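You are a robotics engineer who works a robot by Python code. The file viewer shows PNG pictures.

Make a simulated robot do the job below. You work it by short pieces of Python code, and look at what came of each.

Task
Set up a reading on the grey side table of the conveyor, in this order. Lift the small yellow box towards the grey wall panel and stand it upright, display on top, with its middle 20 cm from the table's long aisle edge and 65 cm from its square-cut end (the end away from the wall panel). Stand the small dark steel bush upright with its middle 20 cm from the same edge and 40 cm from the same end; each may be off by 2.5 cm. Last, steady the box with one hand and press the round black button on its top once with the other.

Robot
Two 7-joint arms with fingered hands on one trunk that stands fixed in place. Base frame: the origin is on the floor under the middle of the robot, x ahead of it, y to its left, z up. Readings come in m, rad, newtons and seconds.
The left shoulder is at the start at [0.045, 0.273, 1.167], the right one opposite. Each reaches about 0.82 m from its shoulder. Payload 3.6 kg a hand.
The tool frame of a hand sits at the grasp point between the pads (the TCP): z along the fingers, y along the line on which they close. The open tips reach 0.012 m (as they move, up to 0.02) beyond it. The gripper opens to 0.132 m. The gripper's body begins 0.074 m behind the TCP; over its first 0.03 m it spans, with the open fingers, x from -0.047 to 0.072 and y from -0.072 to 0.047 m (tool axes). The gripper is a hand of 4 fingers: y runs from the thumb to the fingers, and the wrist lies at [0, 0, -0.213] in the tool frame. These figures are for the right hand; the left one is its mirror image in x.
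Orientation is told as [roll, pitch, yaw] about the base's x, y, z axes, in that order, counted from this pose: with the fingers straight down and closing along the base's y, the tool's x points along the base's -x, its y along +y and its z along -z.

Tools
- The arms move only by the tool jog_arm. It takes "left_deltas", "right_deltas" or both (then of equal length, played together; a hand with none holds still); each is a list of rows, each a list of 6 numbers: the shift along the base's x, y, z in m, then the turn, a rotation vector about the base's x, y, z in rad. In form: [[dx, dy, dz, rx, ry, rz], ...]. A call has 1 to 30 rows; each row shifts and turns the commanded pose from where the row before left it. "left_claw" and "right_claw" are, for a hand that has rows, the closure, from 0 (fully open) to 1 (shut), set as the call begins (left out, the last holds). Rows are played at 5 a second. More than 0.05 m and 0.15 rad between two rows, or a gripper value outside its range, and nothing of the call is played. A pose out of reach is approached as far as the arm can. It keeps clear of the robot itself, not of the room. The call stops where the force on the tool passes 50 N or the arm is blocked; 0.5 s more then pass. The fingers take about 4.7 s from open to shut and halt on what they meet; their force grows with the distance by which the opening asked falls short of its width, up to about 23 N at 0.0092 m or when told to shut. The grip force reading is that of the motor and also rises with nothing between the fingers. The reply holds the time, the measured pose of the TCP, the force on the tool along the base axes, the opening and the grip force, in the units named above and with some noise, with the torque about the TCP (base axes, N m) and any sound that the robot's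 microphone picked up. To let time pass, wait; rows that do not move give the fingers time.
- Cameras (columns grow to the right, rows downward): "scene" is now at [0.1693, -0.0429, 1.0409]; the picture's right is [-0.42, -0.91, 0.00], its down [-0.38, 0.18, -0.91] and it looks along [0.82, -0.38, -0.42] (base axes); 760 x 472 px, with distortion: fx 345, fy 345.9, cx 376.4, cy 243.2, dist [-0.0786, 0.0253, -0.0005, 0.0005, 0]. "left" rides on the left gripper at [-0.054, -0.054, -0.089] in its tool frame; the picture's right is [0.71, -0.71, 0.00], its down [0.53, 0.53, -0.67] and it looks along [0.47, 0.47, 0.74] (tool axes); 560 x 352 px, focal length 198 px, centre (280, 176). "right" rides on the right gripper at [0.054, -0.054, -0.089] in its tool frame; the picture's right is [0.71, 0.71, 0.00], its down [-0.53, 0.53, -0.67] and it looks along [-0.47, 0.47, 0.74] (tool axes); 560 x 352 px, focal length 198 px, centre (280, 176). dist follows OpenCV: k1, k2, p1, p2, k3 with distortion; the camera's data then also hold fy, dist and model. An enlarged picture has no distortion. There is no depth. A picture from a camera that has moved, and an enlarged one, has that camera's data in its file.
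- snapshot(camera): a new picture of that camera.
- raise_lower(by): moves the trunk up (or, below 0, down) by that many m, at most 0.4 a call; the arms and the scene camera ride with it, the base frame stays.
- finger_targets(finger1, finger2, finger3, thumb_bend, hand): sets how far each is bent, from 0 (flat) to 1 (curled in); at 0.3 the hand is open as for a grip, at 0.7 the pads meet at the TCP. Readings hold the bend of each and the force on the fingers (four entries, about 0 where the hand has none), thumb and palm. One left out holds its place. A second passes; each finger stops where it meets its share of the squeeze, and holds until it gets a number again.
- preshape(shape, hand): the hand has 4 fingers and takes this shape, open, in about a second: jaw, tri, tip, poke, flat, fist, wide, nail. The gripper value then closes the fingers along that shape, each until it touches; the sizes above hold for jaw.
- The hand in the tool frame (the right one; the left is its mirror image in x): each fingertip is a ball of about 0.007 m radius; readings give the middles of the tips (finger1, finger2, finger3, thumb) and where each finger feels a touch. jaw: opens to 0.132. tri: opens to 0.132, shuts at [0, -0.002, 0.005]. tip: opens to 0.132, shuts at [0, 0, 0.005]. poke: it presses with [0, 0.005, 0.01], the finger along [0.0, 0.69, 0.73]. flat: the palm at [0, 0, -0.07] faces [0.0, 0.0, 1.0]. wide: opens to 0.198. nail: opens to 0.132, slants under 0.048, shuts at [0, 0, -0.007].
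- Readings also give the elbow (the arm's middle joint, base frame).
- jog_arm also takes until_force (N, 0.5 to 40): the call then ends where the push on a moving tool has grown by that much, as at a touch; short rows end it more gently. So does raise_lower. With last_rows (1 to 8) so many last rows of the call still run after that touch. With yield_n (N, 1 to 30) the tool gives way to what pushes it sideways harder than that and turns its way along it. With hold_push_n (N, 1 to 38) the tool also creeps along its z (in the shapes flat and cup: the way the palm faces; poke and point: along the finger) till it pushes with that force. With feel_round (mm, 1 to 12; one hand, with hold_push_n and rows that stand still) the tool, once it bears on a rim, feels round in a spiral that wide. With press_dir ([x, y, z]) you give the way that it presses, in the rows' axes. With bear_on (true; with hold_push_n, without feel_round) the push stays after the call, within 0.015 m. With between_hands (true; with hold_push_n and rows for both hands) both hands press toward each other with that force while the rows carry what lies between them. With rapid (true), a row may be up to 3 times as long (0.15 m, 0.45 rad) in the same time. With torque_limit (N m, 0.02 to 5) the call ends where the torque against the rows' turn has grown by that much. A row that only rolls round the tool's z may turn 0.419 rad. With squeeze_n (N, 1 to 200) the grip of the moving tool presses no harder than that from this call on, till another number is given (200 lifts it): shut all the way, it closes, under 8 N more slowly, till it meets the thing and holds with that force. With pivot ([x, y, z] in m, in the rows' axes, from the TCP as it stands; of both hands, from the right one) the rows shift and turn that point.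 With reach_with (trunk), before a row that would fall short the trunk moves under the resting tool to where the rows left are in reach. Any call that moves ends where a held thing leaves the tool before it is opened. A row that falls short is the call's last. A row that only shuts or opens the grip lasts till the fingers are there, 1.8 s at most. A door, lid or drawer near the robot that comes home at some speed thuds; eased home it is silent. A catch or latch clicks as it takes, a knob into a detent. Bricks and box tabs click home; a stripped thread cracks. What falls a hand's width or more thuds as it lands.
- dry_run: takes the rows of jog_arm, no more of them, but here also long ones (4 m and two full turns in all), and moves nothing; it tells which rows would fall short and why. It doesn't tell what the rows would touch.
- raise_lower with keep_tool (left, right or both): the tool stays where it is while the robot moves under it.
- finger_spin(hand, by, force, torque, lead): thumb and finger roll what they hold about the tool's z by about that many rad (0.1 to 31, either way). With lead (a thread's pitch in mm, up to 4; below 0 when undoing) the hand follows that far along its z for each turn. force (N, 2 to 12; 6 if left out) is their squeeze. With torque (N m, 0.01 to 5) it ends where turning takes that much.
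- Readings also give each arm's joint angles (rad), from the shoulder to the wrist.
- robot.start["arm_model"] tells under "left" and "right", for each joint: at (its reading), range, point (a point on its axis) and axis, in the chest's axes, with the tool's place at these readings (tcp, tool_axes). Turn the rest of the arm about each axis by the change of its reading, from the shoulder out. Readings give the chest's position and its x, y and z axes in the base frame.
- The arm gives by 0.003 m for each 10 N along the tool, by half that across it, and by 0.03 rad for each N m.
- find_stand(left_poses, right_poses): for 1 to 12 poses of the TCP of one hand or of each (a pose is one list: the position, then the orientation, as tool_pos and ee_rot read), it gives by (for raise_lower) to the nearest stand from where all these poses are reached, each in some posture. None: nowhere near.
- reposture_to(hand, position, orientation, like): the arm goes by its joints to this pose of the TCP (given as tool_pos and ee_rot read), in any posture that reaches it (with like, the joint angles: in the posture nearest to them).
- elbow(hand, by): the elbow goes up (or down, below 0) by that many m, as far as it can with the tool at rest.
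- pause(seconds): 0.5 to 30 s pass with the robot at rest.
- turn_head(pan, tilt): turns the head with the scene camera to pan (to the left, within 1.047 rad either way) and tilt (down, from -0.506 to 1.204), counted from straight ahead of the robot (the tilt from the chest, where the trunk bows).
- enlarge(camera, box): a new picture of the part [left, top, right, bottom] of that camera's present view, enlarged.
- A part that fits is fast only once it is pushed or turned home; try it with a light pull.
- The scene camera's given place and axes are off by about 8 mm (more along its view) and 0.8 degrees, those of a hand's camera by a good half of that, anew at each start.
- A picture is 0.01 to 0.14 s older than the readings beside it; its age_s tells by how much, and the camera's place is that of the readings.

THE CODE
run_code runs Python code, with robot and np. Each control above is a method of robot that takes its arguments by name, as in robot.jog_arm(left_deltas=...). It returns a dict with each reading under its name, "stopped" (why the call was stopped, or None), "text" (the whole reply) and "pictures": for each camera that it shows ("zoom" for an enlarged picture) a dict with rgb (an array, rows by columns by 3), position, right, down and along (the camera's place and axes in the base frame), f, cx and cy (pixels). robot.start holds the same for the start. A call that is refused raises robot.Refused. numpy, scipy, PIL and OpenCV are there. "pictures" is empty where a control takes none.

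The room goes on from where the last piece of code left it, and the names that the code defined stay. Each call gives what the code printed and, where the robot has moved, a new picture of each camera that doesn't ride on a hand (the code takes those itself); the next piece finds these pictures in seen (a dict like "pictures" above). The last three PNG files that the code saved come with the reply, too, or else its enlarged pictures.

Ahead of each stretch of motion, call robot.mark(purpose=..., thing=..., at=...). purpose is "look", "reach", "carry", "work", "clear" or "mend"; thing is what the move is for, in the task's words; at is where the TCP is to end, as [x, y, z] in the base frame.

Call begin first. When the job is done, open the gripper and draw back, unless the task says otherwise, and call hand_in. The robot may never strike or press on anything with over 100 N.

Request:
begin()

```text
The code runs in /workdir/runs/start0.
time: 0.0
left_tool_pos: [0.3542, -0.0334, 1.2404]
left_ee_rot: [0.0, 0.003, 0.0]
left_wrist_force: [0.0, 0.6, -0.1]
left_wrist_torque: [0.04, -0.01, -0.03]
left_opening: 0.1318
left_gripper_force: 0.2
left_shape: jaw
left_bend: [0.3, 0.3, 0.3, 0.3]
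left_finger forces: [0.1, 0.1, 0.0, 0.1, 0.0, 0.0]
left_fingertips: [[-0.0733, 0.0002, 0.0058], [0.0, 0.0731, 0.0048], [0.073, 0.001, 0.0047], [0.0, -0.0725, 0.005]]
left_joint angles: [2.152, 0.403, -1.031, 1.244, -1.089, 1.948, -0.087]
left_elbow: [0.3041, 0.2248, 1.3381]
right_tool_pos: [0.3363, -0.3467, 1.146]
right_ee_rot: [0.0, 0.002, 0.001]
right_wrist_force: [0.3, 0.2, 0.4]
right_wrist_torque: [0.0, 0.03, -0.02]
right_opening: 0.132
right_gripper_force: 0.0
right_shape: jaw
right_bend: [0.3, 0.3, 0.3, 0.3]
right_finger forces: [0.0, 0.0, 0.1, 0.1, 0.1, 0.1]
right_fingertips: [[0.0716, -0.0004, 0.0045], [0.0006, 0.0717, 0.005], [-0.0721, 0.0003, 0.0048], [0.0004, -0.0731, 0.0043]]
right_joint angles: [1.34, 1.496, -0.593, 2.047, 2.061, -2.011, -0.546]
right_elbow: [0.1797, -0.553, 1.2269]
trunk travel left (down, up): [-0.415, 0.261]
chest position: [0.0077, -0.0003, 1.1383]
chest axes: [[0.9995, -0.0004, -0.0331], [0.0004, 1.0, 0.0001], [0.0331, -0.0001, 0.9995]]
head pan, tilt: [-0.433, 0.429]
at 0 s; pictures: scene
```

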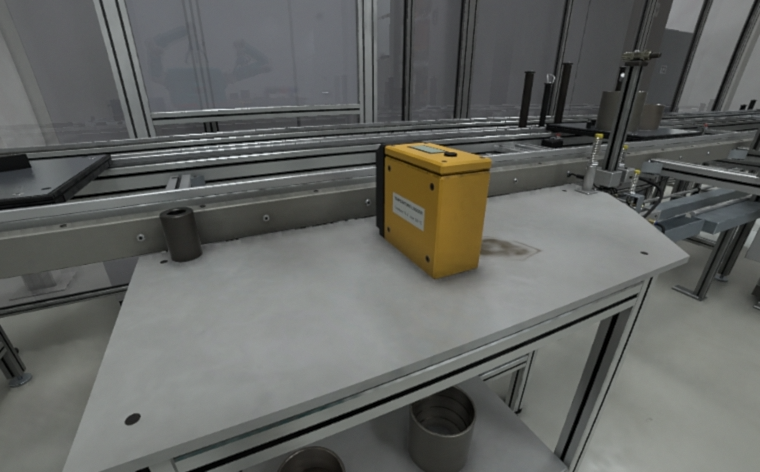

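```python
from PIL import Image
import cv2
print(robot.start.keys())
s=robot.start['pictures']['scene']
print({k:v for k,v in s.items() if k!='rgb'})
print(robot.start['arm_model'])
for c in ['left','right']:
    r=robot.snapshot(camera=c)
    p=r['pictures'][c]
    print({k:v for k,v in p.items() if k!='rgb'})
    Image.fromarray(p['rgb']).resize((1120,704),Image.LANCZOS).save(f'{c}.png')
    globals()[c+'0']=p
Image.fromarray(s['rgb']).resize((1520,944),Image.LANCZOS).save('s.png')
```

```text
dict_keys(['stopped', 'text', 'time', 'left_tool_pos', 'left_ee_rot', 'left_wrist_force', 'left_wrist_torque', 'left_opening', 'left_gripper_force', 'left_shape', 'left_bend', 'left_finger forces', 'left_fingertips', 'left_joint angles', 'left_elbow', 'right_tool_pos', 'right_ee_rot', 'right_wrist_force', 'right_wrist_torque', 'right_opening', 'right_gripper_force', 'right_shape', 'right_bend', 'right_finger forces', 'right_fingertips', 'right_joint angles', 'right_elbow', 'trunk travel left (down, up)', 'chest position', 'chest axes', 'head pan, tilt', 'pictures', 'arm_model'])
{'position': array([ 0.1693, -0.0429,  1.0409]), 'right': array([-4.202e-01, -9.074e-01,  3.000e-04]), 'down': array([-0.3792,  0.1753, -0.9086]), 'along': array([ 0.8244, -0.3819, -0.4177]), 'f': 345.0, 'cx': 376.4, 'cy': 243.2, 'fy': 345.9, 'dist': array([-0.0786,  0.0253, -0.0005,  0.0005,  0.    ]), 'model': 'radial', 'age_s': 0.113}
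{'left': {'at': [2.15217, 0.40369, -1.03184, 1.24512, -1.08978, 1.94709, -0.08762], 'range': [[-1.15192, 2.96706], [-0.40143, 2.56563], [-2.56563, 2.56563], [0.03491, 2.51327], [-2.86234, 2.86234], [-2.00713, 2.00713], [-3.00197, 3.00197]], 'point': [[0.019, 0.2146, 0.0015], [0.0358, 0.2735, 0.0312], [0.1136, 0.2676, 0.083], [0.289, 0.2261, 0.2097], [0.3202, 0.1479, 0.2572], [0.3337, -0.0335, 0.3297], [0.3356, -0.0335, 0.2747]], 'axis': [[0.0002, -0.9554, -0.2955], [-0.5497, -0.2469, 0.798], [-0.8308, 0.0625, -0.553], [0.5163, -0.2843, -0.8078], [-0.069, 0.9264, -0.3702], [0.9956, 0.0873, 0.0328], [-0.033, 0.0002, 0.9995]], 'slides': [False, False, False, False, False, False, False], 'tcp': [0.3408, -0.0336, 0.1169], 'tool_axes': [[-0.9995, 0.0003, -0.033], [0.0003, 1.0, -0.0001], [0.033, -0.0002, -0.9995]]}, 'right': {'at': [1.33954, 1.4961, -0.59289, 2.04675, 2.06123, -2.01132, -0.54542], 'range': [[-1.15192, 2.96706], [-0.40143, 2.56563], [-2.56563, 2.56563], [0.03491, 2.51327], [-2.86234, 2.86234], [-2.00713, 2.00713], [-3.00197, 3.00197]], 'point': [[0.019, -0.2145, 0.0015], [0.0386, -0.278, 0.0163], [0.0719, -0.3635, 0.0346], [0.17, -0.5514, 0.0946], [0.2305, -0.4985, 0.1484], [0.3196, -0.3471, 0.2349], [0.3214, -0.3471, 0.1799]], 'axis': [[-0.0002, -0.9553, 0.2956], [-0.2284, -0.2877, -0.9301], [0.3562, -0.9138, 0.1952], [-0.6238, -0.077, 0.7778], [0.4551, 0.7732, 0.4416], [0.8543, -0.519, 0.0282], [0.033, 0.0, -0.9995]], 'slides': [False, False, False, False, False, False, False], 'tcp': [0.3266, -0.3471, 0.0221], 'tool_axes': [[-0.9995, 0.0002, -0.033], [0.0002, 1.0, 0.0], [0.033, 0.0, -0.9995]]}}
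{'position': array([ 0.4067, -0.0874,  1.3306]), 'right': array([-7.091e-01, -7.051e-01,  4.000e-04]), 'down': array([-0.5245,  0.5278,  0.668 ]), 'along': array([-0.4712,  0.4735, -0.7442]), 'f': 198.4, 'cx': 280.0, 'cy': 176.0, 'age_s': 0.108}
{'position': array([ 0.2825, -0.402 ,  1.2351]), 'right': array([-7.069e-01,  7.073e-01,  1.000e-04]), 'down': array([0.5259, 0.5255, 0.6688]), 'along': array([ 0.473 ,  0.4727, -0.7435]), 'f': 198.4, 'cx': 280.0, 'cy': 176.0, 'age_s': 0.11}
at 0 s; pictures: left.png, right.png, s.png
```

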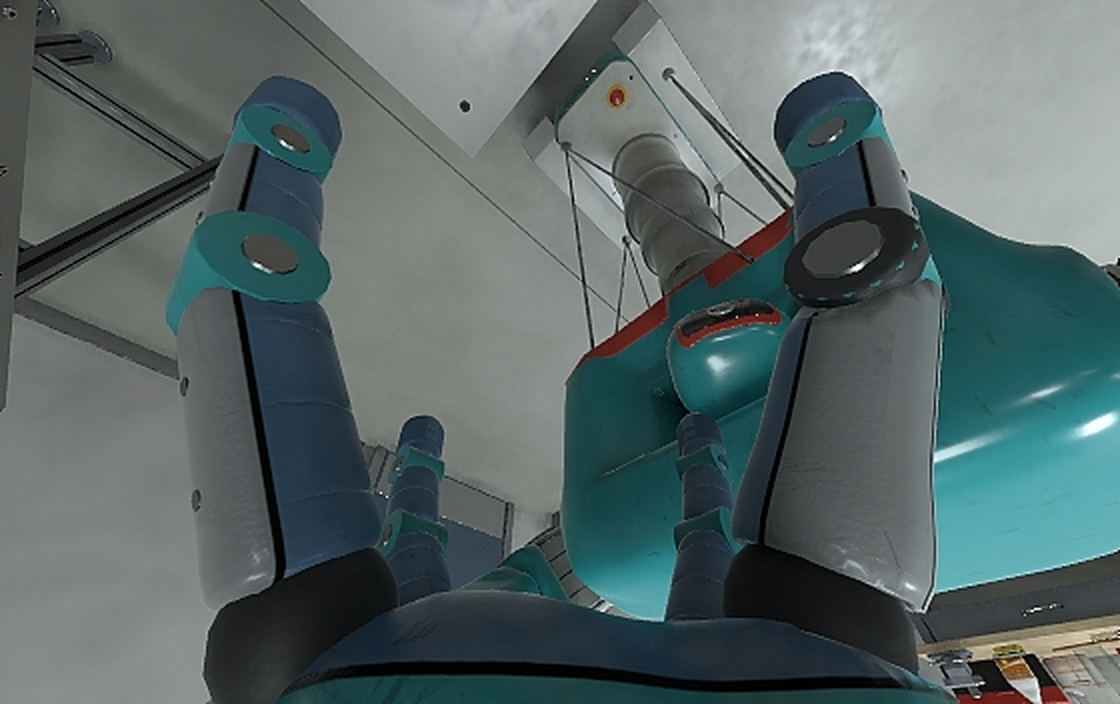

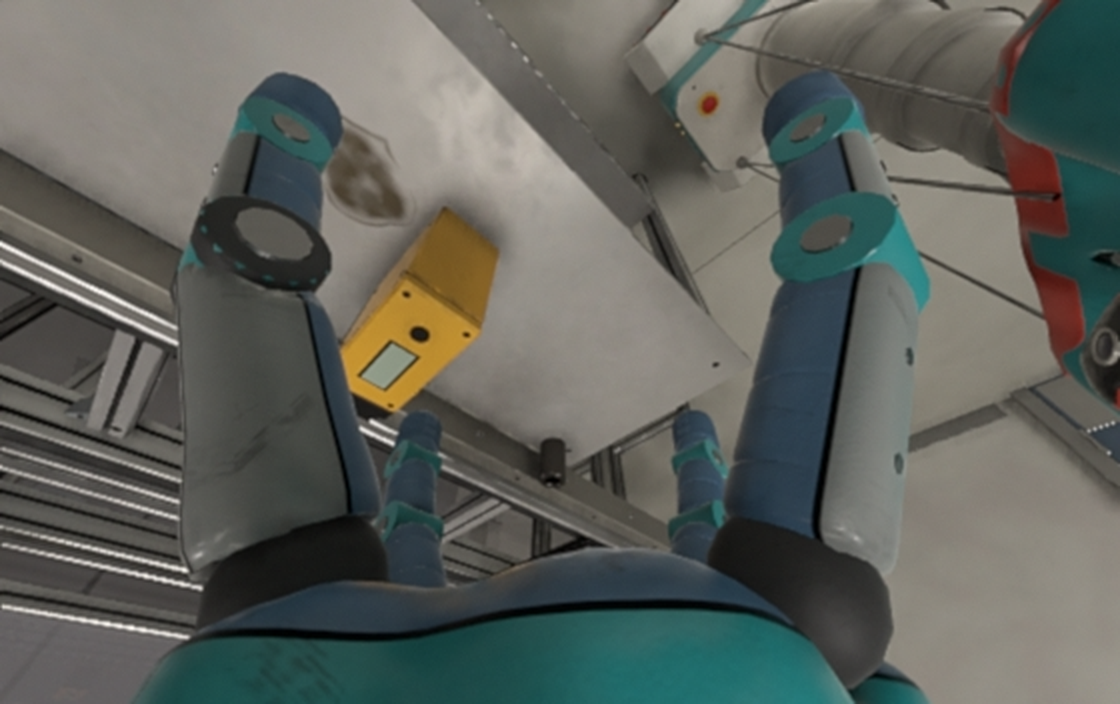

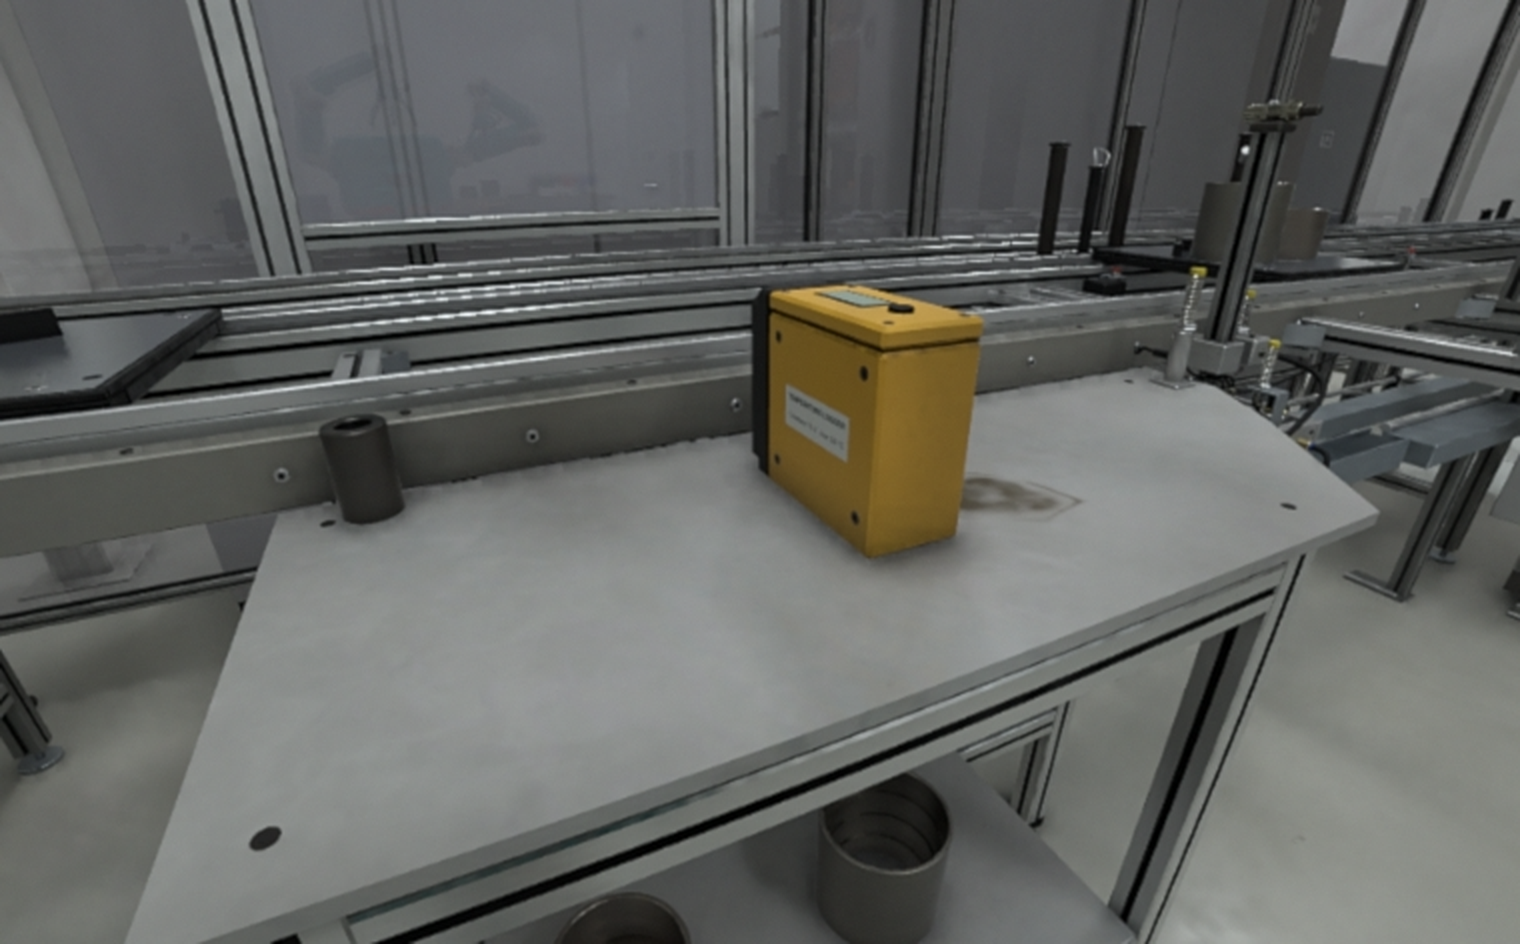

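```python
scene0=robot.start['pictures']['scene']
def ray(p,u,v):
    f=p['f']; fy=p.get('fy',f)
    if p.get('dist') is not None:
        K=np.array([[f,0,p['cx']],[0,fy,p['cy']],[0,0,1.]])
        x,y=cv2.undistortPointsIter(np.array([[[u,v]]],float),K,np.array(p['dist'],float),None,None,(3,100,1e-9))[0,0]
    else:
        x=(u-p['cx'])/f; y=(v-p['cy'])/fy
    d=np.array(p['along'])+x*np.array(p['right'])+y*np.array(p['down'])
    return np.array(p['position'],float),d/np.linalg.norm(d)
def onz(p,u,v,z):
    o,d=ray(p,u,v); return o+d*(z-o[2])/d[2]
def tri(*obs):
    A=np.zeros((3,3));b=np.zeros(3);R=[]
    for p,u,v in obs:
        o,d=ray(p,u,v);M=np.eye(3)-np.outer(d,d);A+=M;b+=M@o;R.append((o,M))
    X=np.linalg.solve(A,b)
    return X,[round(float(np.linalg.norm(M@(X-o))),4) for o,M in R]
def proj(p,X):
    d=np.array(X)-np.array(p['position']); z=d@p['along']; x=d@p['right']/z; y=d@p['down']/z
    if p.get('dist') is not None:
        k1,k2,p1,p2,k3=p['dist']; r2=x*x+y*y; k=1+k1*r2+k2*r2*r2+k3*r2**3
        x,y=x*k+2*p1*x*y+p2*(r2+2*x*x), y*k+p1*(r2+2*y*y)+2*p2*x*y
    return np.array([p['cx']+p['f']*x,p['cy']+p.get('fy',p['f'])*y])
np.set_printoptions(precision=4,suppress=True)
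print(tri((scene0,132.5,419),(right0,358,182),(left0,232.5,53)))
print(tri((scene0,132.5,419),(left0,232.5,53)))
print(tri((right0,358,182),(left0,232.5,53)))
print('button',tri((scene0,450,154),(right0,210,167)))
def zoom(cam,box,name):
    r=robot.enlarge(camera=cam,box=box); p=r['pictures']['zoom']
    Image.fromarray(p['rgb']).save(name+'.png'); print(name,p['rgb'].shape,{k:v for k,v in p.items() if k!='rgb'})
    return p
zb=zoom('scene',[340,130,540,290],'zb')
zr=zoom('right',[150,90,290,220],'zr')
zu=zoom('scene',[120,190,240,280],'zu')
```

```text
(array([0.4137, 0.0577, 0.8022]), [0.0019, 0.0048, 0.004])
(array([0.4173, 0.0583, 0.8007]), [0.0015, 0.0015])
(array([0.4136, 0.0587, 0.799 ]), [0.0042, 0.0042])
button (array([ 0.5409, -0.3261,  0.9557]), [0.0056, 0.0056])
zb (473, 760, 3) {'position': array([ 0.1693, -0.0429,  1.0409]), 'right': array([-0.4202, -0.9074,  0.0003]), 'down': array([-0.3792,  0.1753, -0.9086]), 'along': array([ 0.8244, -0.3819, -0.4177]), 'f': 999.8, 'cx': 190.5, 'cy': 334.6, 'age_s': 0.113}
zr (352, 560, 3) {'position': array([ 0.2825, -0.402 ,  1.2351]), 'right': array([-0.7069,  0.7073,  0.0001]), 'down': array([0.5259, 0.5255, 0.6688]), 'along': array([ 0.473 ,  0.4727, -0.7435]), 'f': 537.3, 'cx': 442.5, 'cy': 232.9, 'age_s': 0.11}
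zu (473, 760, 3) {'position': array([ 0.1693, -0.0429,  1.0409]), 'right': array([-0.4202, -0.9074,  0.0003]), 'down': array([-0.3792,  0.1753, -0.9086]), 'along': array([ 0.8244, -0.3819, -0.4177]), 'f': 1744.2, 'cx': 1404.5, 'cy': 278.8, 'age_s': 0.113}
at 0 s; pictures: zb.png, zr.png, zu.png
```

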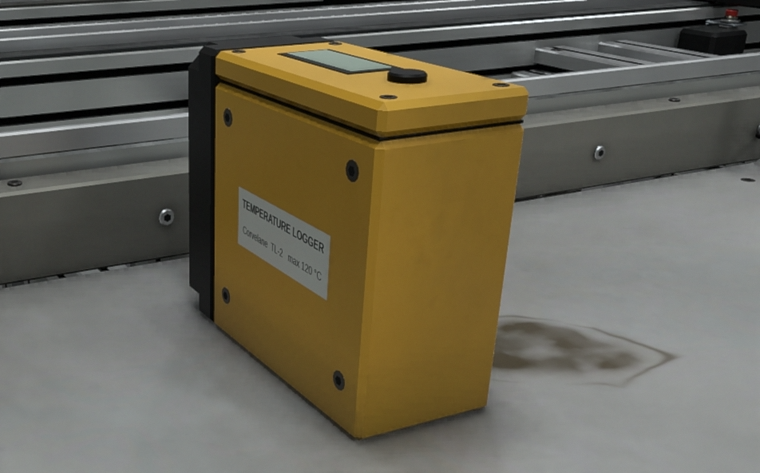

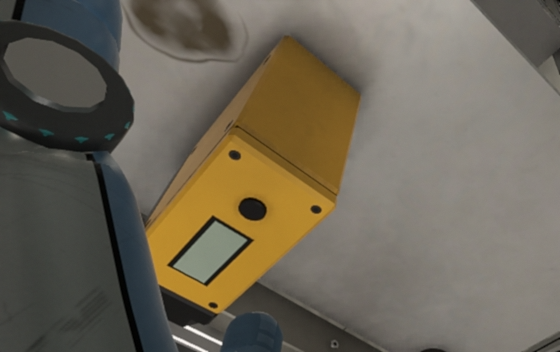

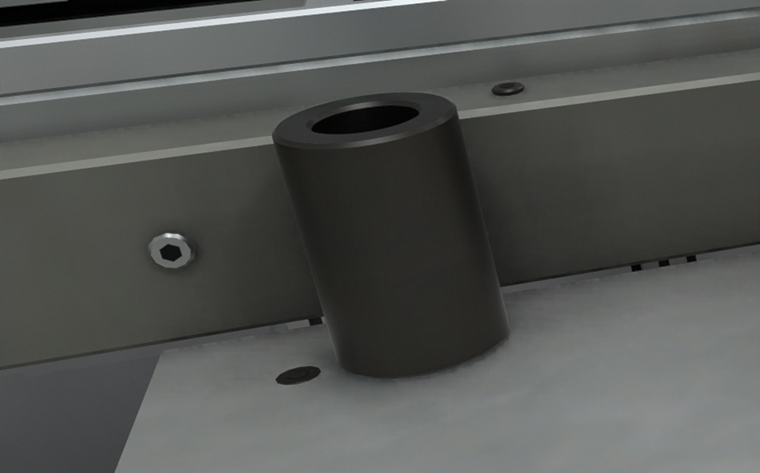

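```python
zl1=zoom('left',[120,0,320,110],'zl1')
zr1=zoom('right',[250,130,390,260],'zr1')
zs1=zoom('scene',[40,370,200,472],'zs1')
```

```text
zl1 (352, 560, 3) {'position': array([ 0.4067, -0.0874,  1.3306]), 'right': array([-0.7091, -0.7051,  0.0004]), 'down': array([-0.5245,  0.5278,  0.668 ]), 'along': array([-0.4712,  0.4735, -0.7442]), 'f': 555.7, 'cx': 448.0, 'cy': 492.8, 'age_s': 0.108}
zr1 (352, 560, 3) {'position': array([ 0.2825, -0.402 ,  1.2351]), 'right': array([-0.7069,  0.7073,  0.0001]), 'down': array([0.5259, 0.5255, 0.6688]), 'along': array([ 0.473 ,  0.4727, -0.7435]), 'f': 537.3, 'cx': 171.7, 'cy': 124.6, 'age_s': 0.11}
zs1 (473, 760, 3) {'position': array([ 0.1693, -0.0429,  1.0409]), 'right': array([-0.4202, -0.9074,  0.0003]), 'down': array([-0.3792,  0.1753, -0.9086]), 'along': array([ 0.8244, -0.3819, -0.4177]), 'f': 1437.6, 'cx': 1507.1, 'cy': -543.4, 'age_s': 0.113}
at 0 s; pictures: zl1.png, zr1.png, zs1.png
```

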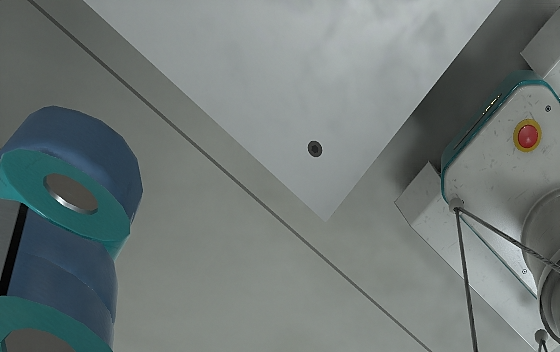

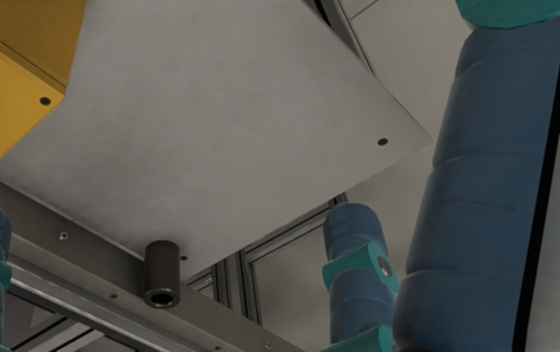

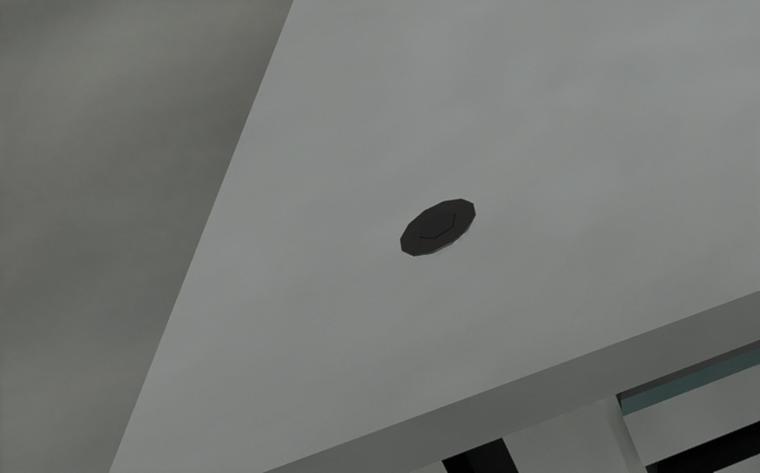

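```python
zs2=zoom('scene',[540,160,720,290],'zs2')
zr2=zoom('right',[190,0,390,130],'zr2')
zr3=zoom('right',[0,0,220,140],'zr3')
```

```text
zs2 (473, 760, 3) {'position': array([ 0.1693, -0.0429,  1.0409]), 'right': array([-0.4202, -0.9074,  0.0003]), 'down': array([-0.3792,  0.1753, -0.9086]), 'along': array([ 0.8244, -0.3819, -0.4177]), 'f': 1186.9, 'cx': -531.9, 'cy': 301.7, 'age_s': 0.113}
zr2 (352, 560, 3) {'position': array([ 0.2825, -0.402 ,  1.2351]), 'right': array([-0.7069,  0.7073,  0.0001]), 'down': array([0.5259, 0.5255, 0.6688]), 'along': array([ 0.473 ,  0.4727, -0.7435]), 'f': 537.3, 'cx': 252.9, 'cy': 476.6, 'age_s': 0.11}
zr3 (352, 560, 3) {'position': array([ 0.2825, -0.402 ,  1.2351]), 'right': array([-0.7069,  0.7073,  0.0001]), 'down': array([0.5259, 0.5255, 0.6688]), 'along': array([ 0.473 ,  0.4727, -0.7435]), 'f': 499.0, 'cx': 704.0, 'cy': 442.5, 'age_s': 0.11}
at 0 s; pictures: zs2.png, zr2.png, zr3.png
```

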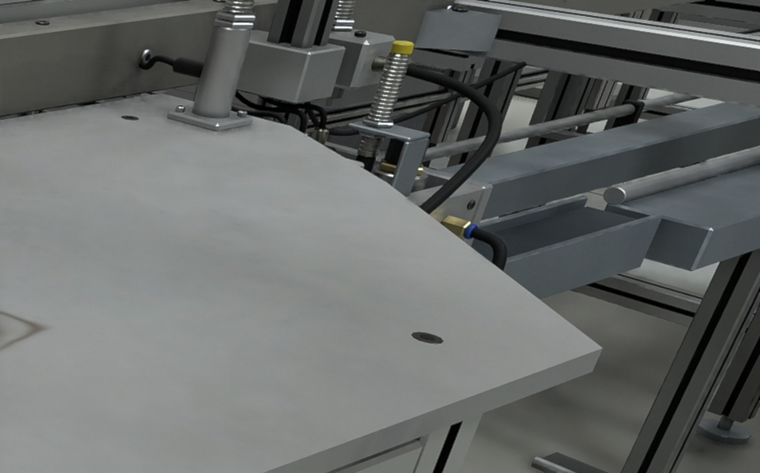

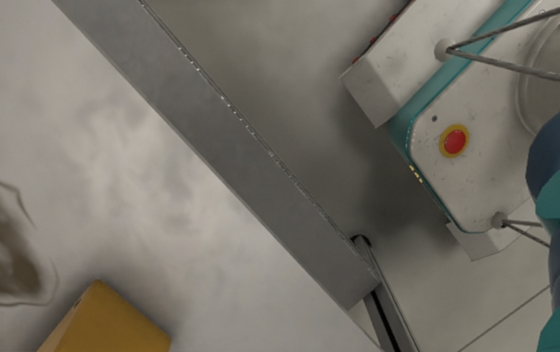

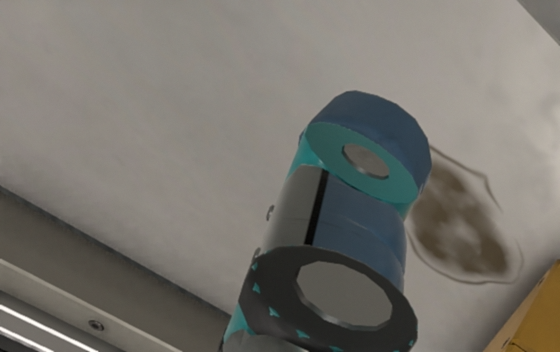

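```python
from scipy.optimize import least_squares
from scipy.spatial.transform import Rotation as Rot
def corr(p,c):
    # c: 3 shift, 3 rot in the camera's own axes
    B=np.array([p['right'],p['down'],p['along']]).T
    q=dict(p); q['position']=np.array(p['position'])+B@c[:3]
    B2=B@Rot.from_rotvec(c[3:6]).as_matrix()
    q['right'],q['down'],q['along']=B2[:,0],B2[:,1],B2[:,2]
    return q
pts={ # name:(on table?, obs)
'scrNL':(1,[('s',zs1,438,227),('r',zr1,382.5,142),('l',zl1,315,149)]),
'scrFL':(1,[('s',zu,298,375.5),('r',zr1,183.5,258)]),
'corner':(1,[('l',zl1,327,221),('r',zr1,432,139.5)]),
'tNL':(0,[('s',zb,388,97),('r',zr,316,209.5)]),
'tNR':(0,[('s',zb,501,85),('r',zr,235,155)]),
'tFL':(0,[('s',zb,238,51),('r',zr,213,305)]),
'button':(0,[('s',zb,407,73.5),('r',zr,252,209.5)]),
'bNL':(1,[('s',zb,357,439),('r',zr,360,95)]),
'bNR':(1,[('s',zb,486,406),('r',zr,287,36)]),
'dNR':(0,[('s',zb,388,66.5),('r',zr,215,221)]),
'dNL':(0,[('s',zb,349,71.5),('r',zr,247,240)]),
'dFL':(0,[('s',zb,288,54),('r',zr,206,283)]),
'dFR':(0,[('s',zb,327,50),('r',zr,173,266)]),
'bushtop':(0,[('s',zu,365.5,119),('r',zr1,161,298)]),
'bolt':(0,[('s',scene0,266,218),('r',zr1,64,236)]),
}
aisle=[('s',zs1,265,472),('s',zs1,759,290),('s',zs2,268,472),('s',zs2,601,347),('r',zr2,53,0),('r',zr2,345,311),('l',zl1,499,0),('l',zl1,327,221),('r',zr1,432,139.5)]
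endg=[('s',zs1,294,0),('s',zs1,109,472),('s',zu,161,352),('s',zu,115,472),('l',zl1,84,0),('l',zl1,327,221),('r',zr1,432,139.5),('r',zr1,200,272)]
same=[['tNL','tNR','tFL','dNR','dNL','dFL','dFR']]
def BA(verbose=True):
    names=list(pts)
    X0=[tri(*[(p,u,v) for _,p,u,v in pts[n][1]])[0] for n in names]
    x0=np.r_[np.zeros(18),0.80,0.37,0.09,0.0,np.ravel(X0)]
    def res(x):
        C={'s':x[0:6],'r':x[6:12],'l':x[12:18]}; zt,cx,cy,th=x[18:22]; P=x[22:].reshape(-1,3)
        r=list(C['s']/np.array([.005,.005,.008,.009,.009,.009]))
        for k in 'rl': r+=list(C[k]/np.array([.003,.003,.004,.005,.005,.005]))
        for n,X in zip(names,P):
            if pts[n][0]: r.append((X[2]-zt)/0.001)
            for c,p,u,v in pts[n][1]:
                r+=list((proj(corr(p,C[c]),X)-[u,v])/1.0)
        for g in same:
            zz=np.array([P[names.index(n)][2] for n in g]); r+=list((zz-zz.mean())/0.001)
        ex=np.array([np.cos(th),np.sin(th),0]); ey=np.array([-np.sin(th),np.cos(th),0]); O=np.array([cx,cy,zt])
        for c,p,u,v in aisle: r.append((onz(corr(p,C[c]),u,v,zt)-O)@ex/0.0012)
        for c,p,u,v in endg: r.append((onz(corr(p,C[c]),u,v,zt)-O)@ey/0.0012)
        return np.array(r)
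    s=least_squares(res,x0,x_scale=0.01); x=s.x
    sd=np.sqrt(np.diag(np.linalg.inv(s.jac.T@s.jac)))
    if verbose:
        print('cost',s.cost,len(s.fun),len(x),np.abs(s.fun).max()); print(x[:18].reshape(3,6)); print('table',x[18:22],sd[18:22])
        for n,X,e in zip(names,x[22:].reshape(-1,3),sd[22:].reshape(-1,3)): print(n,X,e)
    return {'s':x[0:6],'r':x[6:12],'l':x[12:18]},x[18:22],dict(zip(names,x[22:].reshape(-1,3)))
C,T,P=BA()
zt=T[0]
for n,(p,u,v) in dict(farcorner=(zs2,601,347),bend=(zs2,290,125),scrNR=(zs2,427,338),scrFR=(zs2,130,118),post=(zs2,210,122),FL=(zu,161,352),stain=(zb,678,357),boxfar=(zb,214,322),bushL=(zu,337,362),bushR=(zu,509,335),bushN=(zu,430,372)).items():
    print(n,onz(corr(p,C['s']),u,v,zt))
```

```text
cost 20.160241823538655 109 67 2.137028618919612
[[ 0.0073  0.0049 -0.0088  0.0009  0.0023  0.0068]
 [-0.0029  0.0038  0.0045  0.0107  0.0022  0.0041]
 [ 0.0014  0.0018  0.002  -0.0035  0.0001  0.0035]]
table [0.7949 0.3717 0.0995 0.0028] [0.0053 0.0028 0.0046 0.0039]
scrNL [0.4126 0.0599 0.795 ] [0.003  0.0042 0.0053]
scrFL [0.7246 0.0606 0.7945] [0.0058 0.0046 0.0054]
corner [0.372  0.0984 0.7947] [0.0029 0.0047 0.0054]
tNL [ 0.5061 -0.3004  0.9552] [0.0033 0.0027 0.0039]
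tNR [ 0.5062 -0.361   0.9551] [0.0034 0.003  0.0039]
tFL [ 0.6416 -0.3002  0.9553] [0.0047 0.0029 0.004 ]
button [ 0.5344 -0.3308  0.9579] [0.0036 0.0029 0.0039]
bNL [ 0.4982 -0.2922  0.7949] [0.0034 0.0028 0.0053]
bNR [ 0.4978 -0.3692  0.795 ] [0.0035 0.0032 0.0053]
dNR [ 0.564  -0.342   0.9554] [0.0039 0.003  0.0039]
dNL [ 0.5625 -0.3181  0.9554] [0.0039 0.0028 0.0039]
dFL [ 0.6203 -0.3178  0.9558] [0.0045 0.0029 0.004 ]
dFR [ 0.622  -0.3431  0.9556] [0.0045 0.0031 0.004 ]
bushtop [0.7335 0.0265 0.8685] [0.006  0.0042 0.0048]
bolt [ 0.7662 -0.11    0.8256] [0.0067 0.0036 0.0056]
farcorner [ 0.3743 -0.7126  0.7949]
bend [ 0.6612 -0.9388  0.7949]
scrNR [ 0.4136 -0.6522  0.7949]
scrFR [ 0.7243 -0.8517  0.7949]
post [ 0.6915 -0.8945  0.7949]
FL [0.7604 0.1007 0.7949]
stain [ 0.4964 -0.5036  0.7949]
boxfar [ 0.6521 -0.2919  0.7949]
bushL [0.7287 0.0505 0.7949]
bushR [0.7263 0.0025 0.7949]
bushN [0.7088 0.0243 0.7949]
at 0 s; pictures: none, as the robot has not moved
```

```python
R0=np.diag([-1.,1,-1])
def Rof(rpy): return Rot.from_euler('xyz',rpy).as_matrix()@R0
def rpyof(R): return Rot.from_matrix(R@R0).as_euler('xyz')
def Rdir(az,tilt,roll=0):
    # fingers point toward azimuth az, tilted by tilt from straight down; roll about the fingers (deg)
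    return Rot.from_euler('z',az,degrees=True).as_matrix()@Rot.from_euler('y',-tilt,degrees=True).as_matrix()@Rot.from_euler('z',roll,degrees=True).as_matrix()@R0
def pose(p,R): return [float(v) for v in np.r_[p,rpyof(R)]]
# finger geometry from the right camera
tp=np.array(robot.start['right_tool_pos']);Rt=Rof(robot.start['right_ee_rot'])
for (u,v),yy in [((827,233),-0.009),((808,127),-0.008),((812,95),0),((800,530),-0.009)]:
    o,d=ray(right0,u/2,v/2); o=Rt.T@(o-tp); d=Rt.T@d; print(o+d*(yy-o[1])/d[1])
def fs(l=None,r=None):
    k={}
    if l: k['left_poses']=l
    if r: k['right_poses']=r
    try: return robot.find_stand(**k)
    except robot.Refused as e: return {'text':'refused '+str(e)}
r=fs(r=[pose([0.574,-0.331,0.93],R0),pose([0.572,-0.551,0.93],R0)]);print(r)
for t in (0,30,45,60,80):
    print('bush L pick',t,fs(l=[pose([0.733,0.0265,0.85],Rdir(-15,t))])['text'])
    print('bush L place',t,fs(l=[pose([0.573,-0.301,0.85],Rdir(-45,t))])['text'])
    print('bush R pick',t,fs(r=[pose([0.733,0.0265,0.85],Rdir(25,t))])['text'])
for t in (45,60,75,90):
    print('steady L',t,fs(l=[pose([0.52,-0.50,0.92],Rdir(-62,t))])['text'])
    print('press L',t,fs(l=[pose([0.53,-0.55,0.965],Rdir(-62,t))])['text'])
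```

```text
[ 0.0633 -0.009  -0.0338]
[ 0.0743 -0.008  -0.003 ]
[0.0838 0.     0.0228]
[ 0.0425 -0.009  -0.071 ]
{'stopped': None, 'text': 'by: None', 'by': None, 'pictures': {}}
bush L pick 0 by: None
bush L place 0 by: None
bush R pick 0 by: None
bush L pick 30 by: None
bush L place 30 by: None
bush R pick 30 by: None
bush L pick 45 by: -0.3
bush L place 45 by: None
bush R pick 45 by: -0.3
bush L pick 60 by: -0.3
bush L place 60 by: None
bush R pick 60 by: -0.2
bush L pick 80 by: -0.3
bush L place 80 by: -0.4
bush R pick 80 by: -0.3
steady L 45 by: None
press L 45 by: None
steady L 60 by: None
press L 60 by: None
steady L 75 by: None
press L 75 by: None
code6:25: UserWarning: Gimbal lock detected. Setting third angle to zero since it is not possible to uniquely determine all angles.
  print('steady L',t,fs(l=[pose([0.52,-0.50,0.92],Rdir(-62,t))])['text'])
steady L 90 by: None
code6:26: UserWarning: Gimbal lock detected. Setting third angle to zero since it is not possible to uniquely determine all angles.
  print('press L',t,fs(l=[pose([0.53,-0.55,0.965],Rdir(-62,t))])['text'])
press L 90 by: None
at 0 s; pictures: scene
```

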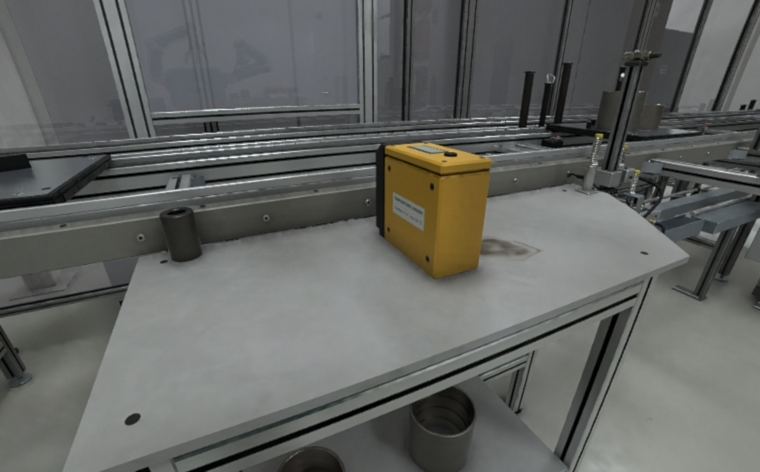

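```python
import warnings,time; warnings.filterwarnings('ignore')
AM=robot.start['arm_model']
def rotm(a,t):
    a=a/np.linalg.norm(a);K=np.array([[0,-a[2],a[1]],[a[2],0,-a[0]],[-a[1],a[0],0]]);return np.eye(3)+np.sin(t)*K+(1-np.cos(t))*K@K
CH0=np.array(robot.start['chest position']);CR0=np.array(robot.start['chest axes']).T
def fk(h,q,ch=CH0,cr=CR0):
    m=AM[h];R=np.eye(3);t=np.zeros(3);J=[]
    for i in range(7):
        p=np.array(m['point'][i]);a=np.array(m['axis'][i])
        J.append(ch+cr@(R@p+t))
        Ri=rotm(a,q[i]-m['at'][i]);ti=p-Ri@p
        t=R@ti+t;R=R@Ri
    return ch+cr@(R@np.array(m['tcp'])+t),cr@R@np.array(m['tool_axes']).T,np.array(J)
for h in ('left','right'):
    p,R,J=fk(h,robot.start[h+'_joint angles']);print(p,robot.start[h+'_tool_pos']);print(J)
t0=time.time()
for z in (0.85,0.92,0.97,1.15):
  for tilt in (70,85):
    out=[]
    for d in (0.78,0.80,0.82,0.84,0.86,0.88,0.90):
        az=-58;p=[0.045+d*np.cos(np.radians(az)),0.273+d*np.sin(np.radians(az)),z]
        out.append(fs(l=[pose(p,Rdir(az,tilt))])['by'])
    print(z,tilt,out,time.time()-t0)
```

```text
[ 0.352  -0.0341  1.244 ] [0.3542, -0.0334, 1.2404]
[[ 0.0268  0.2143  1.1392]
 [ 0.0446  0.2732  1.1683]
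 [ 0.1241  0.2672  1.2175]
 [ 0.3036  0.2255  1.3383]
 [ 0.3364  0.1473  1.3847]
 [ 0.3522 -0.034   1.4569]
 [ 0.3522 -0.034   1.4019]]
[ 0.3348 -0.3474  1.1496] [0.3363, -0.3467, 1.146]
[[ 0.0267 -0.2148  1.1391]
 [ 0.0467 -0.2783  1.1533]
 [ 0.0806 -0.3638  1.1705]
 [ 0.1806 -0.5517  1.2272]
 [ 0.2428 -0.4988  1.279 ]
 [ 0.3347 -0.3474  1.3625]
 [ 0.3347 -0.3474  1.3075]]
0.85 70 [None, None, None, None, None, None, None] 0.7529654502868652
0.85 85 [None, None, None, None, None, None, None] 1.5238170623779297
0.92 70 [None, None, None, None, None, None, None] 2.2892799377441406
0.92 85 [None, None, None, None, None, None, None] 3.0360267162323
0.97 70 [None, None, None, None, None, None, None] 3.7886176109313965
0.97 85 [None, None, None, None, None, None, None] 4.533857583999634
1.15 70 [None, None, None, None, None, None, None] 5.259628534317017
1.15 85 [None, None, None, None, None, None, None] 5.991013526916504
at 0 s; pictures: scene
```

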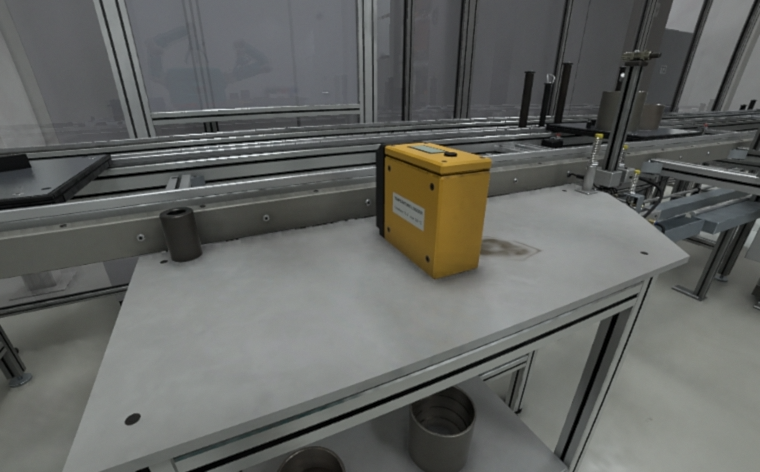

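```python
def maxreach(h,az,z,tilt,roll=0,lo=0.55,hi=1.15,haz=None):
    sh=np.array([0.045,0.273 if h=='left' else -0.273]);best=None
    def ok(d):
        p=[sh[0]+d*np.cos(np.radians(az)),sh[1]+d*np.sin(np.radians(az)),z];P_=[pose(p,Rdir(az if haz is None else haz,tilt,roll))]
        return (fs(l=P_) if h=='left' else fs(r=P_)).get('by')
    for i in range(7):
        m=(lo+hi)/2;b=ok(m)
        if b is None: hi=m
        else: lo=m;best=b
    return round(lo,3),best
for az in (0,-30,-45,-58):
    print(az,[(z,maxreach('left',az,z,85,lo=0.4,hi=1.1)) for z in (0.6,0.75,0.85,0.95,1.15,1.35)])
```

```text
0 [(0.6, (0.865, -0.4)), (0.75, (0.876, -0.4)), (0.85, (0.865, -0.4)), (0.95, (0.832, -0.3)), (1.15, (0.783, 0.0)), (1.35, (0.772, 0.2))]
-30 [(0.6, (0.821, -0.4)), (0.75, (0.854, -0.4)), (0.85, (0.848, -0.4)), (0.95, (0.821, -0.3)), (1.15, (0.783, 0.0)), (1.35, (0.777, 0.2))]
-45 [(0.6, (0.777, -0.4)), (0.75, (0.783, -0.3)), (0.85, (0.788, -0.4)), (0.95, (0.777, -0.2)), (1.15, (0.766, 0.0)), (1.35, (0.766, 0.2))]
-58 [(0.6, (0.662, -0.3)), (0.75, (0.662, -0.1)), (0.85, (0.717, -0.4)), (0.95, (0.723, -0.4)), (1.15, (0.706, -0.3)), (1.35, (0.69, 0.2))]
at 0 s; pictures: scene
```

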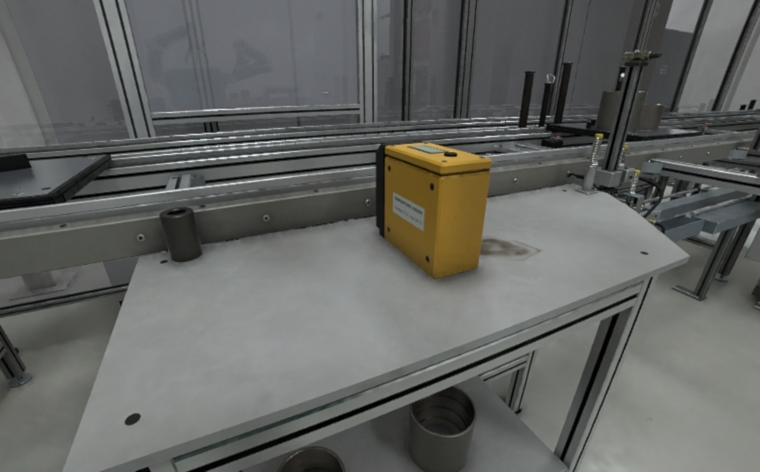

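```python
def maxy(x,z,haz,tilt,roll=0,lo=-0.1,hi=-0.6):
    best=None
    for i in range(7):
        m=(lo+hi)/2;b=fs(l=[pose([x,m,z],Rdir(haz,tilt,roll))]).get('by')
        if b is None: hi=m
        else: lo=m;best=b
    return round(lo,3),best
for x in (0.48,0.54):
  for z in (0.85,0.95):
    for tilt in (85,):
        print(x,z,tilt,[(haz,maxy(x,z,haz,tilt)) for haz in (-55,-70,-80,-90)])
def delta(p0,Ra,p1,Rb): return [float(v) for v in np.r_[np.array(p1)-p0,Rot.from_matrix(Rb@Ra.T).as_rotvec()]]
st=robot.start
lp=np.array(st['left_tool_pos']);lR=Rof(st['left_ee_rot']);rp=np.array(st['right_tool_pos']);rR=Rof(st['right_ee_rot'])
r=robot.dry_run(right_deltas=[delta(rp,rR,[0.4,-0.7,1.1],Rdir(-30,45)),[0]*6],left_deltas=[[0]*6,delta(lp,lR,[0.45,-0.5,1.25],Rdir(-75,90))])
print(r)
```

```text
0.48 0.85 85 [(-55, (-0.307, -0.2)), (-70, (-0.334, -0.3)), (-80, (-0.338, -0.3)), (-90, (-0.33, -0.3))]
0.48 0.95 85 [(-55, (-0.334, -0.4)), (-70, (-0.366, -0.4)), (-80, (-0.358, -0.4)), (-90, (-0.327, -0.2))]
0.54 0.85 85 [(-55, (-0.319, -0.4)), (-70, (-0.35, -0.4)), (-80, (-0.323, -0.4)), (-90, (-0.307, -0.3))]
0.54 0.95 85 [(-55, (-0.323, -0.4)), (-70, (-0.338, -0.4)), (-80, (-0.311, -0.2)), (-90, (-0.284, -0.3))]
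{'stopped': None, 'text': "left hand would fall short: row 2 (row 2: the arm would meet the robot's body; short by 0.228 m and 0.925 rad; no clear posture reaches the last pose from here; with reach_with the robot looks for a place from which the rows are in reach)\nleft fingertips at the last pose, as now bent (base frame): [[0.449, -0.505, 1.325], [0.52, -0.486, 1.252], [0.449, -0.505, 1.179], [0.379, -0.524, 1.252]]\nright fingertips at the last pose, as now bent (base frame): [[0.358, -0.677, 1.048], [0.438, -0.64, 1.099], [0.446, -0.728, 1.15], [0.365, -0.765, 1.099]]", 'left hand would fall short': "row 2 (row 2: the arm would meet the robot's body; short by 0.228 m and 0.925 rad; no clear posture reaches the last pose from here; with reach_with the robot looks for a place from which the rows are in reach)", 'left fingertips at the last pose, as now bent (base frame)': [[0.449, -0.505, 1.325], [0.52, -0.486, 1.252], [0.449, -0.505, 1.179], [0.379, -0.524, 1.252]], 'right fingertips at the last pose, as now bent (base frame)': [[0.358, -0.677, 1.048], [0.438, -0.64, 1.099], [0.446, -0.728, 1.15], [0.365, -0.765, 1.099]], 'pictures': {}}
at 0 s; pictures: scene
```

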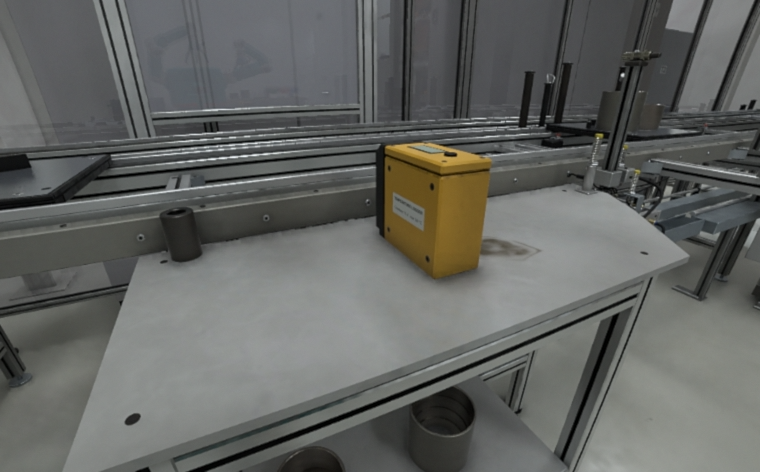

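```python
import re
def dryL(p,R,via=None):
    rows=[[0]*6];cp,cR=lp,lR
    for (a,b) in (via or [])+[(p,R)]:
        rows.append(delta(cp,cR,a,b));cp,cR=np.array(a,float),b
    rr=[delta(rp,rR,[0.3,-0.75,1.05],Rdir(-40,45))]+[[0]*6]*(len(rows)-1)
    r=robot.dry_run(right_deltas=rr,left_deltas=rows)
    return r.get('left hand would fall short') or r['text'].split('\n')[0]
t0=time.time()
for x in (0.82,0.84,0.85,0.86,0.88):
    print(x,dryL([x,0.273,1.167],Rdir(0,90),via=[([0.6,0.2,1.2],Rdir(0,70))]),time.time()-t0)
for z in (1.2,1.35,1.5):
  for y in (-0.34,-0.38,-0.42):
    print(z,y,dryL([0.36,y,z],Rdir(-75,90),via=[([0.55,-0.1,z],Rdir(-50,80))]),time.time()-t0)
```

```text
0.82 row 3 (row 3: joint 5 at its end (1 is at the shoulder); short by 0.064 m and 0.105 rad; another posture of the arm reaches the last pose; with reach_with the robot looks for a place from which the rows are in reach) 1.5118095874786377
0.84 row 3 (row 3: joint 5 at its end (1 is at the shoulder); short by 0.063 m and 0.087 rad; another posture of the arm reaches the last pose; with reach_with the robot looks for a place from which the rows are in reach) 2.9104950428009033
0.85 row 3 (row 3: joint 5 at its end (1 is at the shoulder); short by 0.063 m and 0.087 rad; another posture of the arm reaches the last pose; with reach_with the robot looks for a place from which the rows are in reach) 4.302168607711792
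0.86 row 3 (row 3: joint 5 at its end (1 is at the shoulder); short by 0.061 m and 0.087 rad; another posture of the arm reaches the last pose; with reach_with the robot looks for a place from which the rows are in reach) 5.7955803871154785
0.88 row 3 (row 3: joint 5 at its end (1 is at the shoulder); short by 0.05 m and 0.07 rad; no clear posture reaches the last pose from here; with reach_with the robot looks for a place from which the rows are in reach) 7.645020246505737
1.2 -0.34 every row is in reach 8.042386293411255
1.2 -0.38 row 3 (row 3: the arm would meet the robot's body; short by 0.046 m and 0.052 rad; no clear posture reaches the last pose from here; with reach_with the robot looks for a place from which the rows are in reach) 10.109103679656982
1.2 -0.42 row 3 (row 3: the arm would meet the robot's body; short by 0.095 m and 0.105 rad; no clear posture reaches the last pose from here; with reach_with the robot looks for a place from which the rows are in reach) 12.02636432647705
1.35 -0.34 every row is in reach 13.831830024719238
1.35 -0.38 row 3 (row 3: the arm would meet the robot's body; short by 0.056 m and 0.087 rad; no clear posture reaches the last pose from here; with reach_with the robot looks for a place from which the rows are in reach) 15.785237789154053
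1.35 -0.42 row 3 (row 3: the arm would meet the robot's body; short by 0.116 m and 0.157 rad; no clear posture reaches the last pose from here; with reach_with the robot looks for a place from which the rows are in reach) 17.7460675239563
1.5 -0.34 row 3 (row 3: the arm would meet the robot's body; short by 0.023 m and 0.035 rad; no clear posture reaches the last pose from here; with reach_with the robot looks for a place from which the rows are in reach) 19.595213890075684
1.5 -0.38 row 3 (row 3: the arm would meet the robot's body; short by 0.096 m and 0.14 rad; no clear posture reaches the last pose from here; with reach_with the robot looks for a place from which the rows are in reach) 21.487260580062866
1.5 -0.42 row 3 (row 3: the arm would meet the robot's body; short by 0.161 m and 0.209 rad; no clear posture reaches the last pose from here; with reach_with the robot looks for a place from which the rows are in reach) 23.145522117614746
at 0 s; pictures: scene
```

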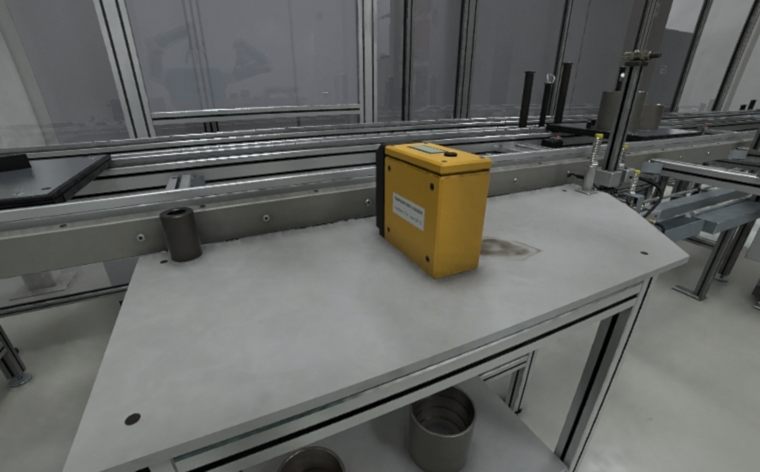

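```python
def okL(p,R,via=None):
    t=dryL(p,R,via)
    return ('every row' in t or 'another posture' in t or 'height' in t),t
def envel(x,z,haz,tilt,lo=-0.30,hi=-0.44,n=4):
    bt=''
    for i in range(n):
        m=(lo+hi)/2;o,t=okL([x,m,z],Rdir(haz,tilt),via=[([0.55,-0.1,z],Rdir(-50,80))])
        if o: lo=m;bt=t
        else: hi=m
    return round(lo,3),bt[:200]
t0=time.time()
for x,z,haz,tilt in [(0.36,1.2,-85,85),(0.42,1.2,-78,85),(0.48,1.2,-71,85),(0.36,1.35,-82,93),(0.42,1.35,-76,95),(0.36,1.45,-80,102),(0.30,1.45,-86,100),(0.42,1.05,-78,78)]:
    print(x,z,envel(x,z,haz,tilt),round(time.time()-t0))
```

```text
0.36 1.2 (-0.352, "row 3 (row 3: the arm would meet the robot's body; short by 0.004 m and 0.0 rad; another posture of the arm reaches the last pose; with reach_with the robot looks for a place from which the rows are i") 6
0.42 1.2 (-0.344, 'every row is in reach') 11
0.48 1.2 (-0.326, 'every row is in reach') 15
0.36 1.35 (-0.335, 'every row is in reach') 22
0.42 1.35 (-0.326, 'every row is in reach') 28
0.36 1.45 (-0.344, 'every row is in reach') 35
0.3 1.45 (-0.361, 'every row is in reach') 42
0.42 1.05 (-0.344, 'every row is in reach') 46
at 0 s; pictures: scene
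```

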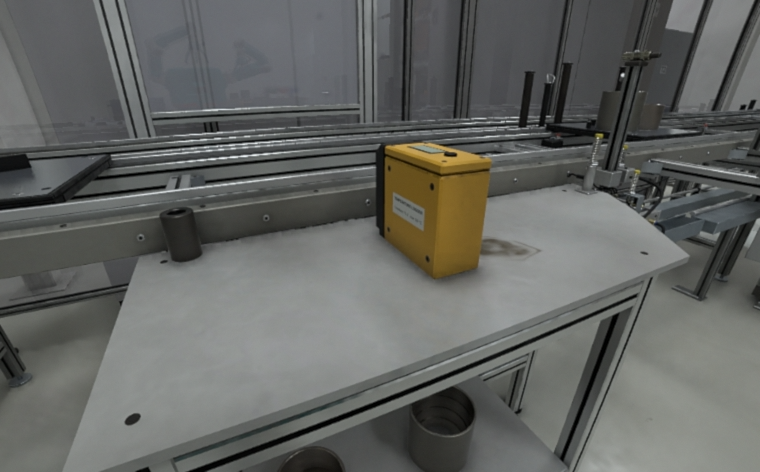

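```python
t0=time.time()
for z in (0.88,0.95,1.02,1.1):
  for x in (0.50,0.55):
    print(x,z,[((haz,tilt),maxy(x,z,haz,tilt,lo=-0.25,hi=-0.51)) for haz,tilt in [(-62,90),(-70,90),(-62,100),(-70,100),(-66,80)]],round(time.time()-t0))
```

```text
0.5 0.88 [((-62, 90), (-0.329, -0.2)), ((-70, 90), (-0.333, -0.3)), ((-62, 100), (-0.321, -0.2)), ((-70, 100), (-0.335, -0.3)), ((-66, 80), (-0.331, -0.2))] 5
0.55 0.88 [((-62, 90), (-0.335, -0.4)), ((-70, 90), (-0.35, -0.4)), ((-62, 100), (-0.335, -0.4)), ((-70, 100), (-0.321, -0.4)), ((-66, 80), (-0.339, -0.4))] 9
0.5 0.95 [((-62, 90), (-0.356, -0.4)), ((-70, 90), (-0.36, -0.4)), ((-62, 100), (-0.358, -0.4)), ((-70, 100), (-0.36, -0.4)), ((-66, 80), (-0.356, -0.4))] 14
0.55 0.95 [((-62, 90), (-0.343, -0.4)), ((-70, 90), (-0.343, -0.4)), ((-62, 100), (-0.337, -0.4)), ((-70, 100), (-0.343, -0.4)), ((-66, 80), (-0.325, -0.4))] 18
0.5 1.02 [((-62, 90), (-0.333, -0.4)), ((-70, 90), (-0.345, -0.3)), ((-62, 100), (-0.354, -0.4)), ((-70, 100), (-0.356, -0.4)), ((-66, 80), (-0.339, -0.3))] 22
0.55 1.02 [((-62, 90), (-0.319, -0.3)), ((-70, 90), (-0.315, -0.3)), ((-62, 100), (-0.331, -0.4)), ((-70, 100), (-0.321, -0.4)), ((-66, 80), (-0.311, -0.3))] 27
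0.5 1.1 [((-62, 90), (-0.329, -0.3)), ((-70, 90), (-0.333, -0.3)), ((-62, 100), (-0.331, -0.3)), ((-70, 100), (-0.339, -0.3)), ((-66, 80), (-0.325, 0.0))] 32
0.55 1.1 [((-62, 90), (-0.309, -0.1)), ((-70, 90), (-0.309, -0.1)), ((-62, 100), (-0.317, -0.3)), ((-70, 100), (-0.307, -0.1)), ((-66, 80), (-0.301, -0.1))] 36
at 0 s; pictures: scene
```

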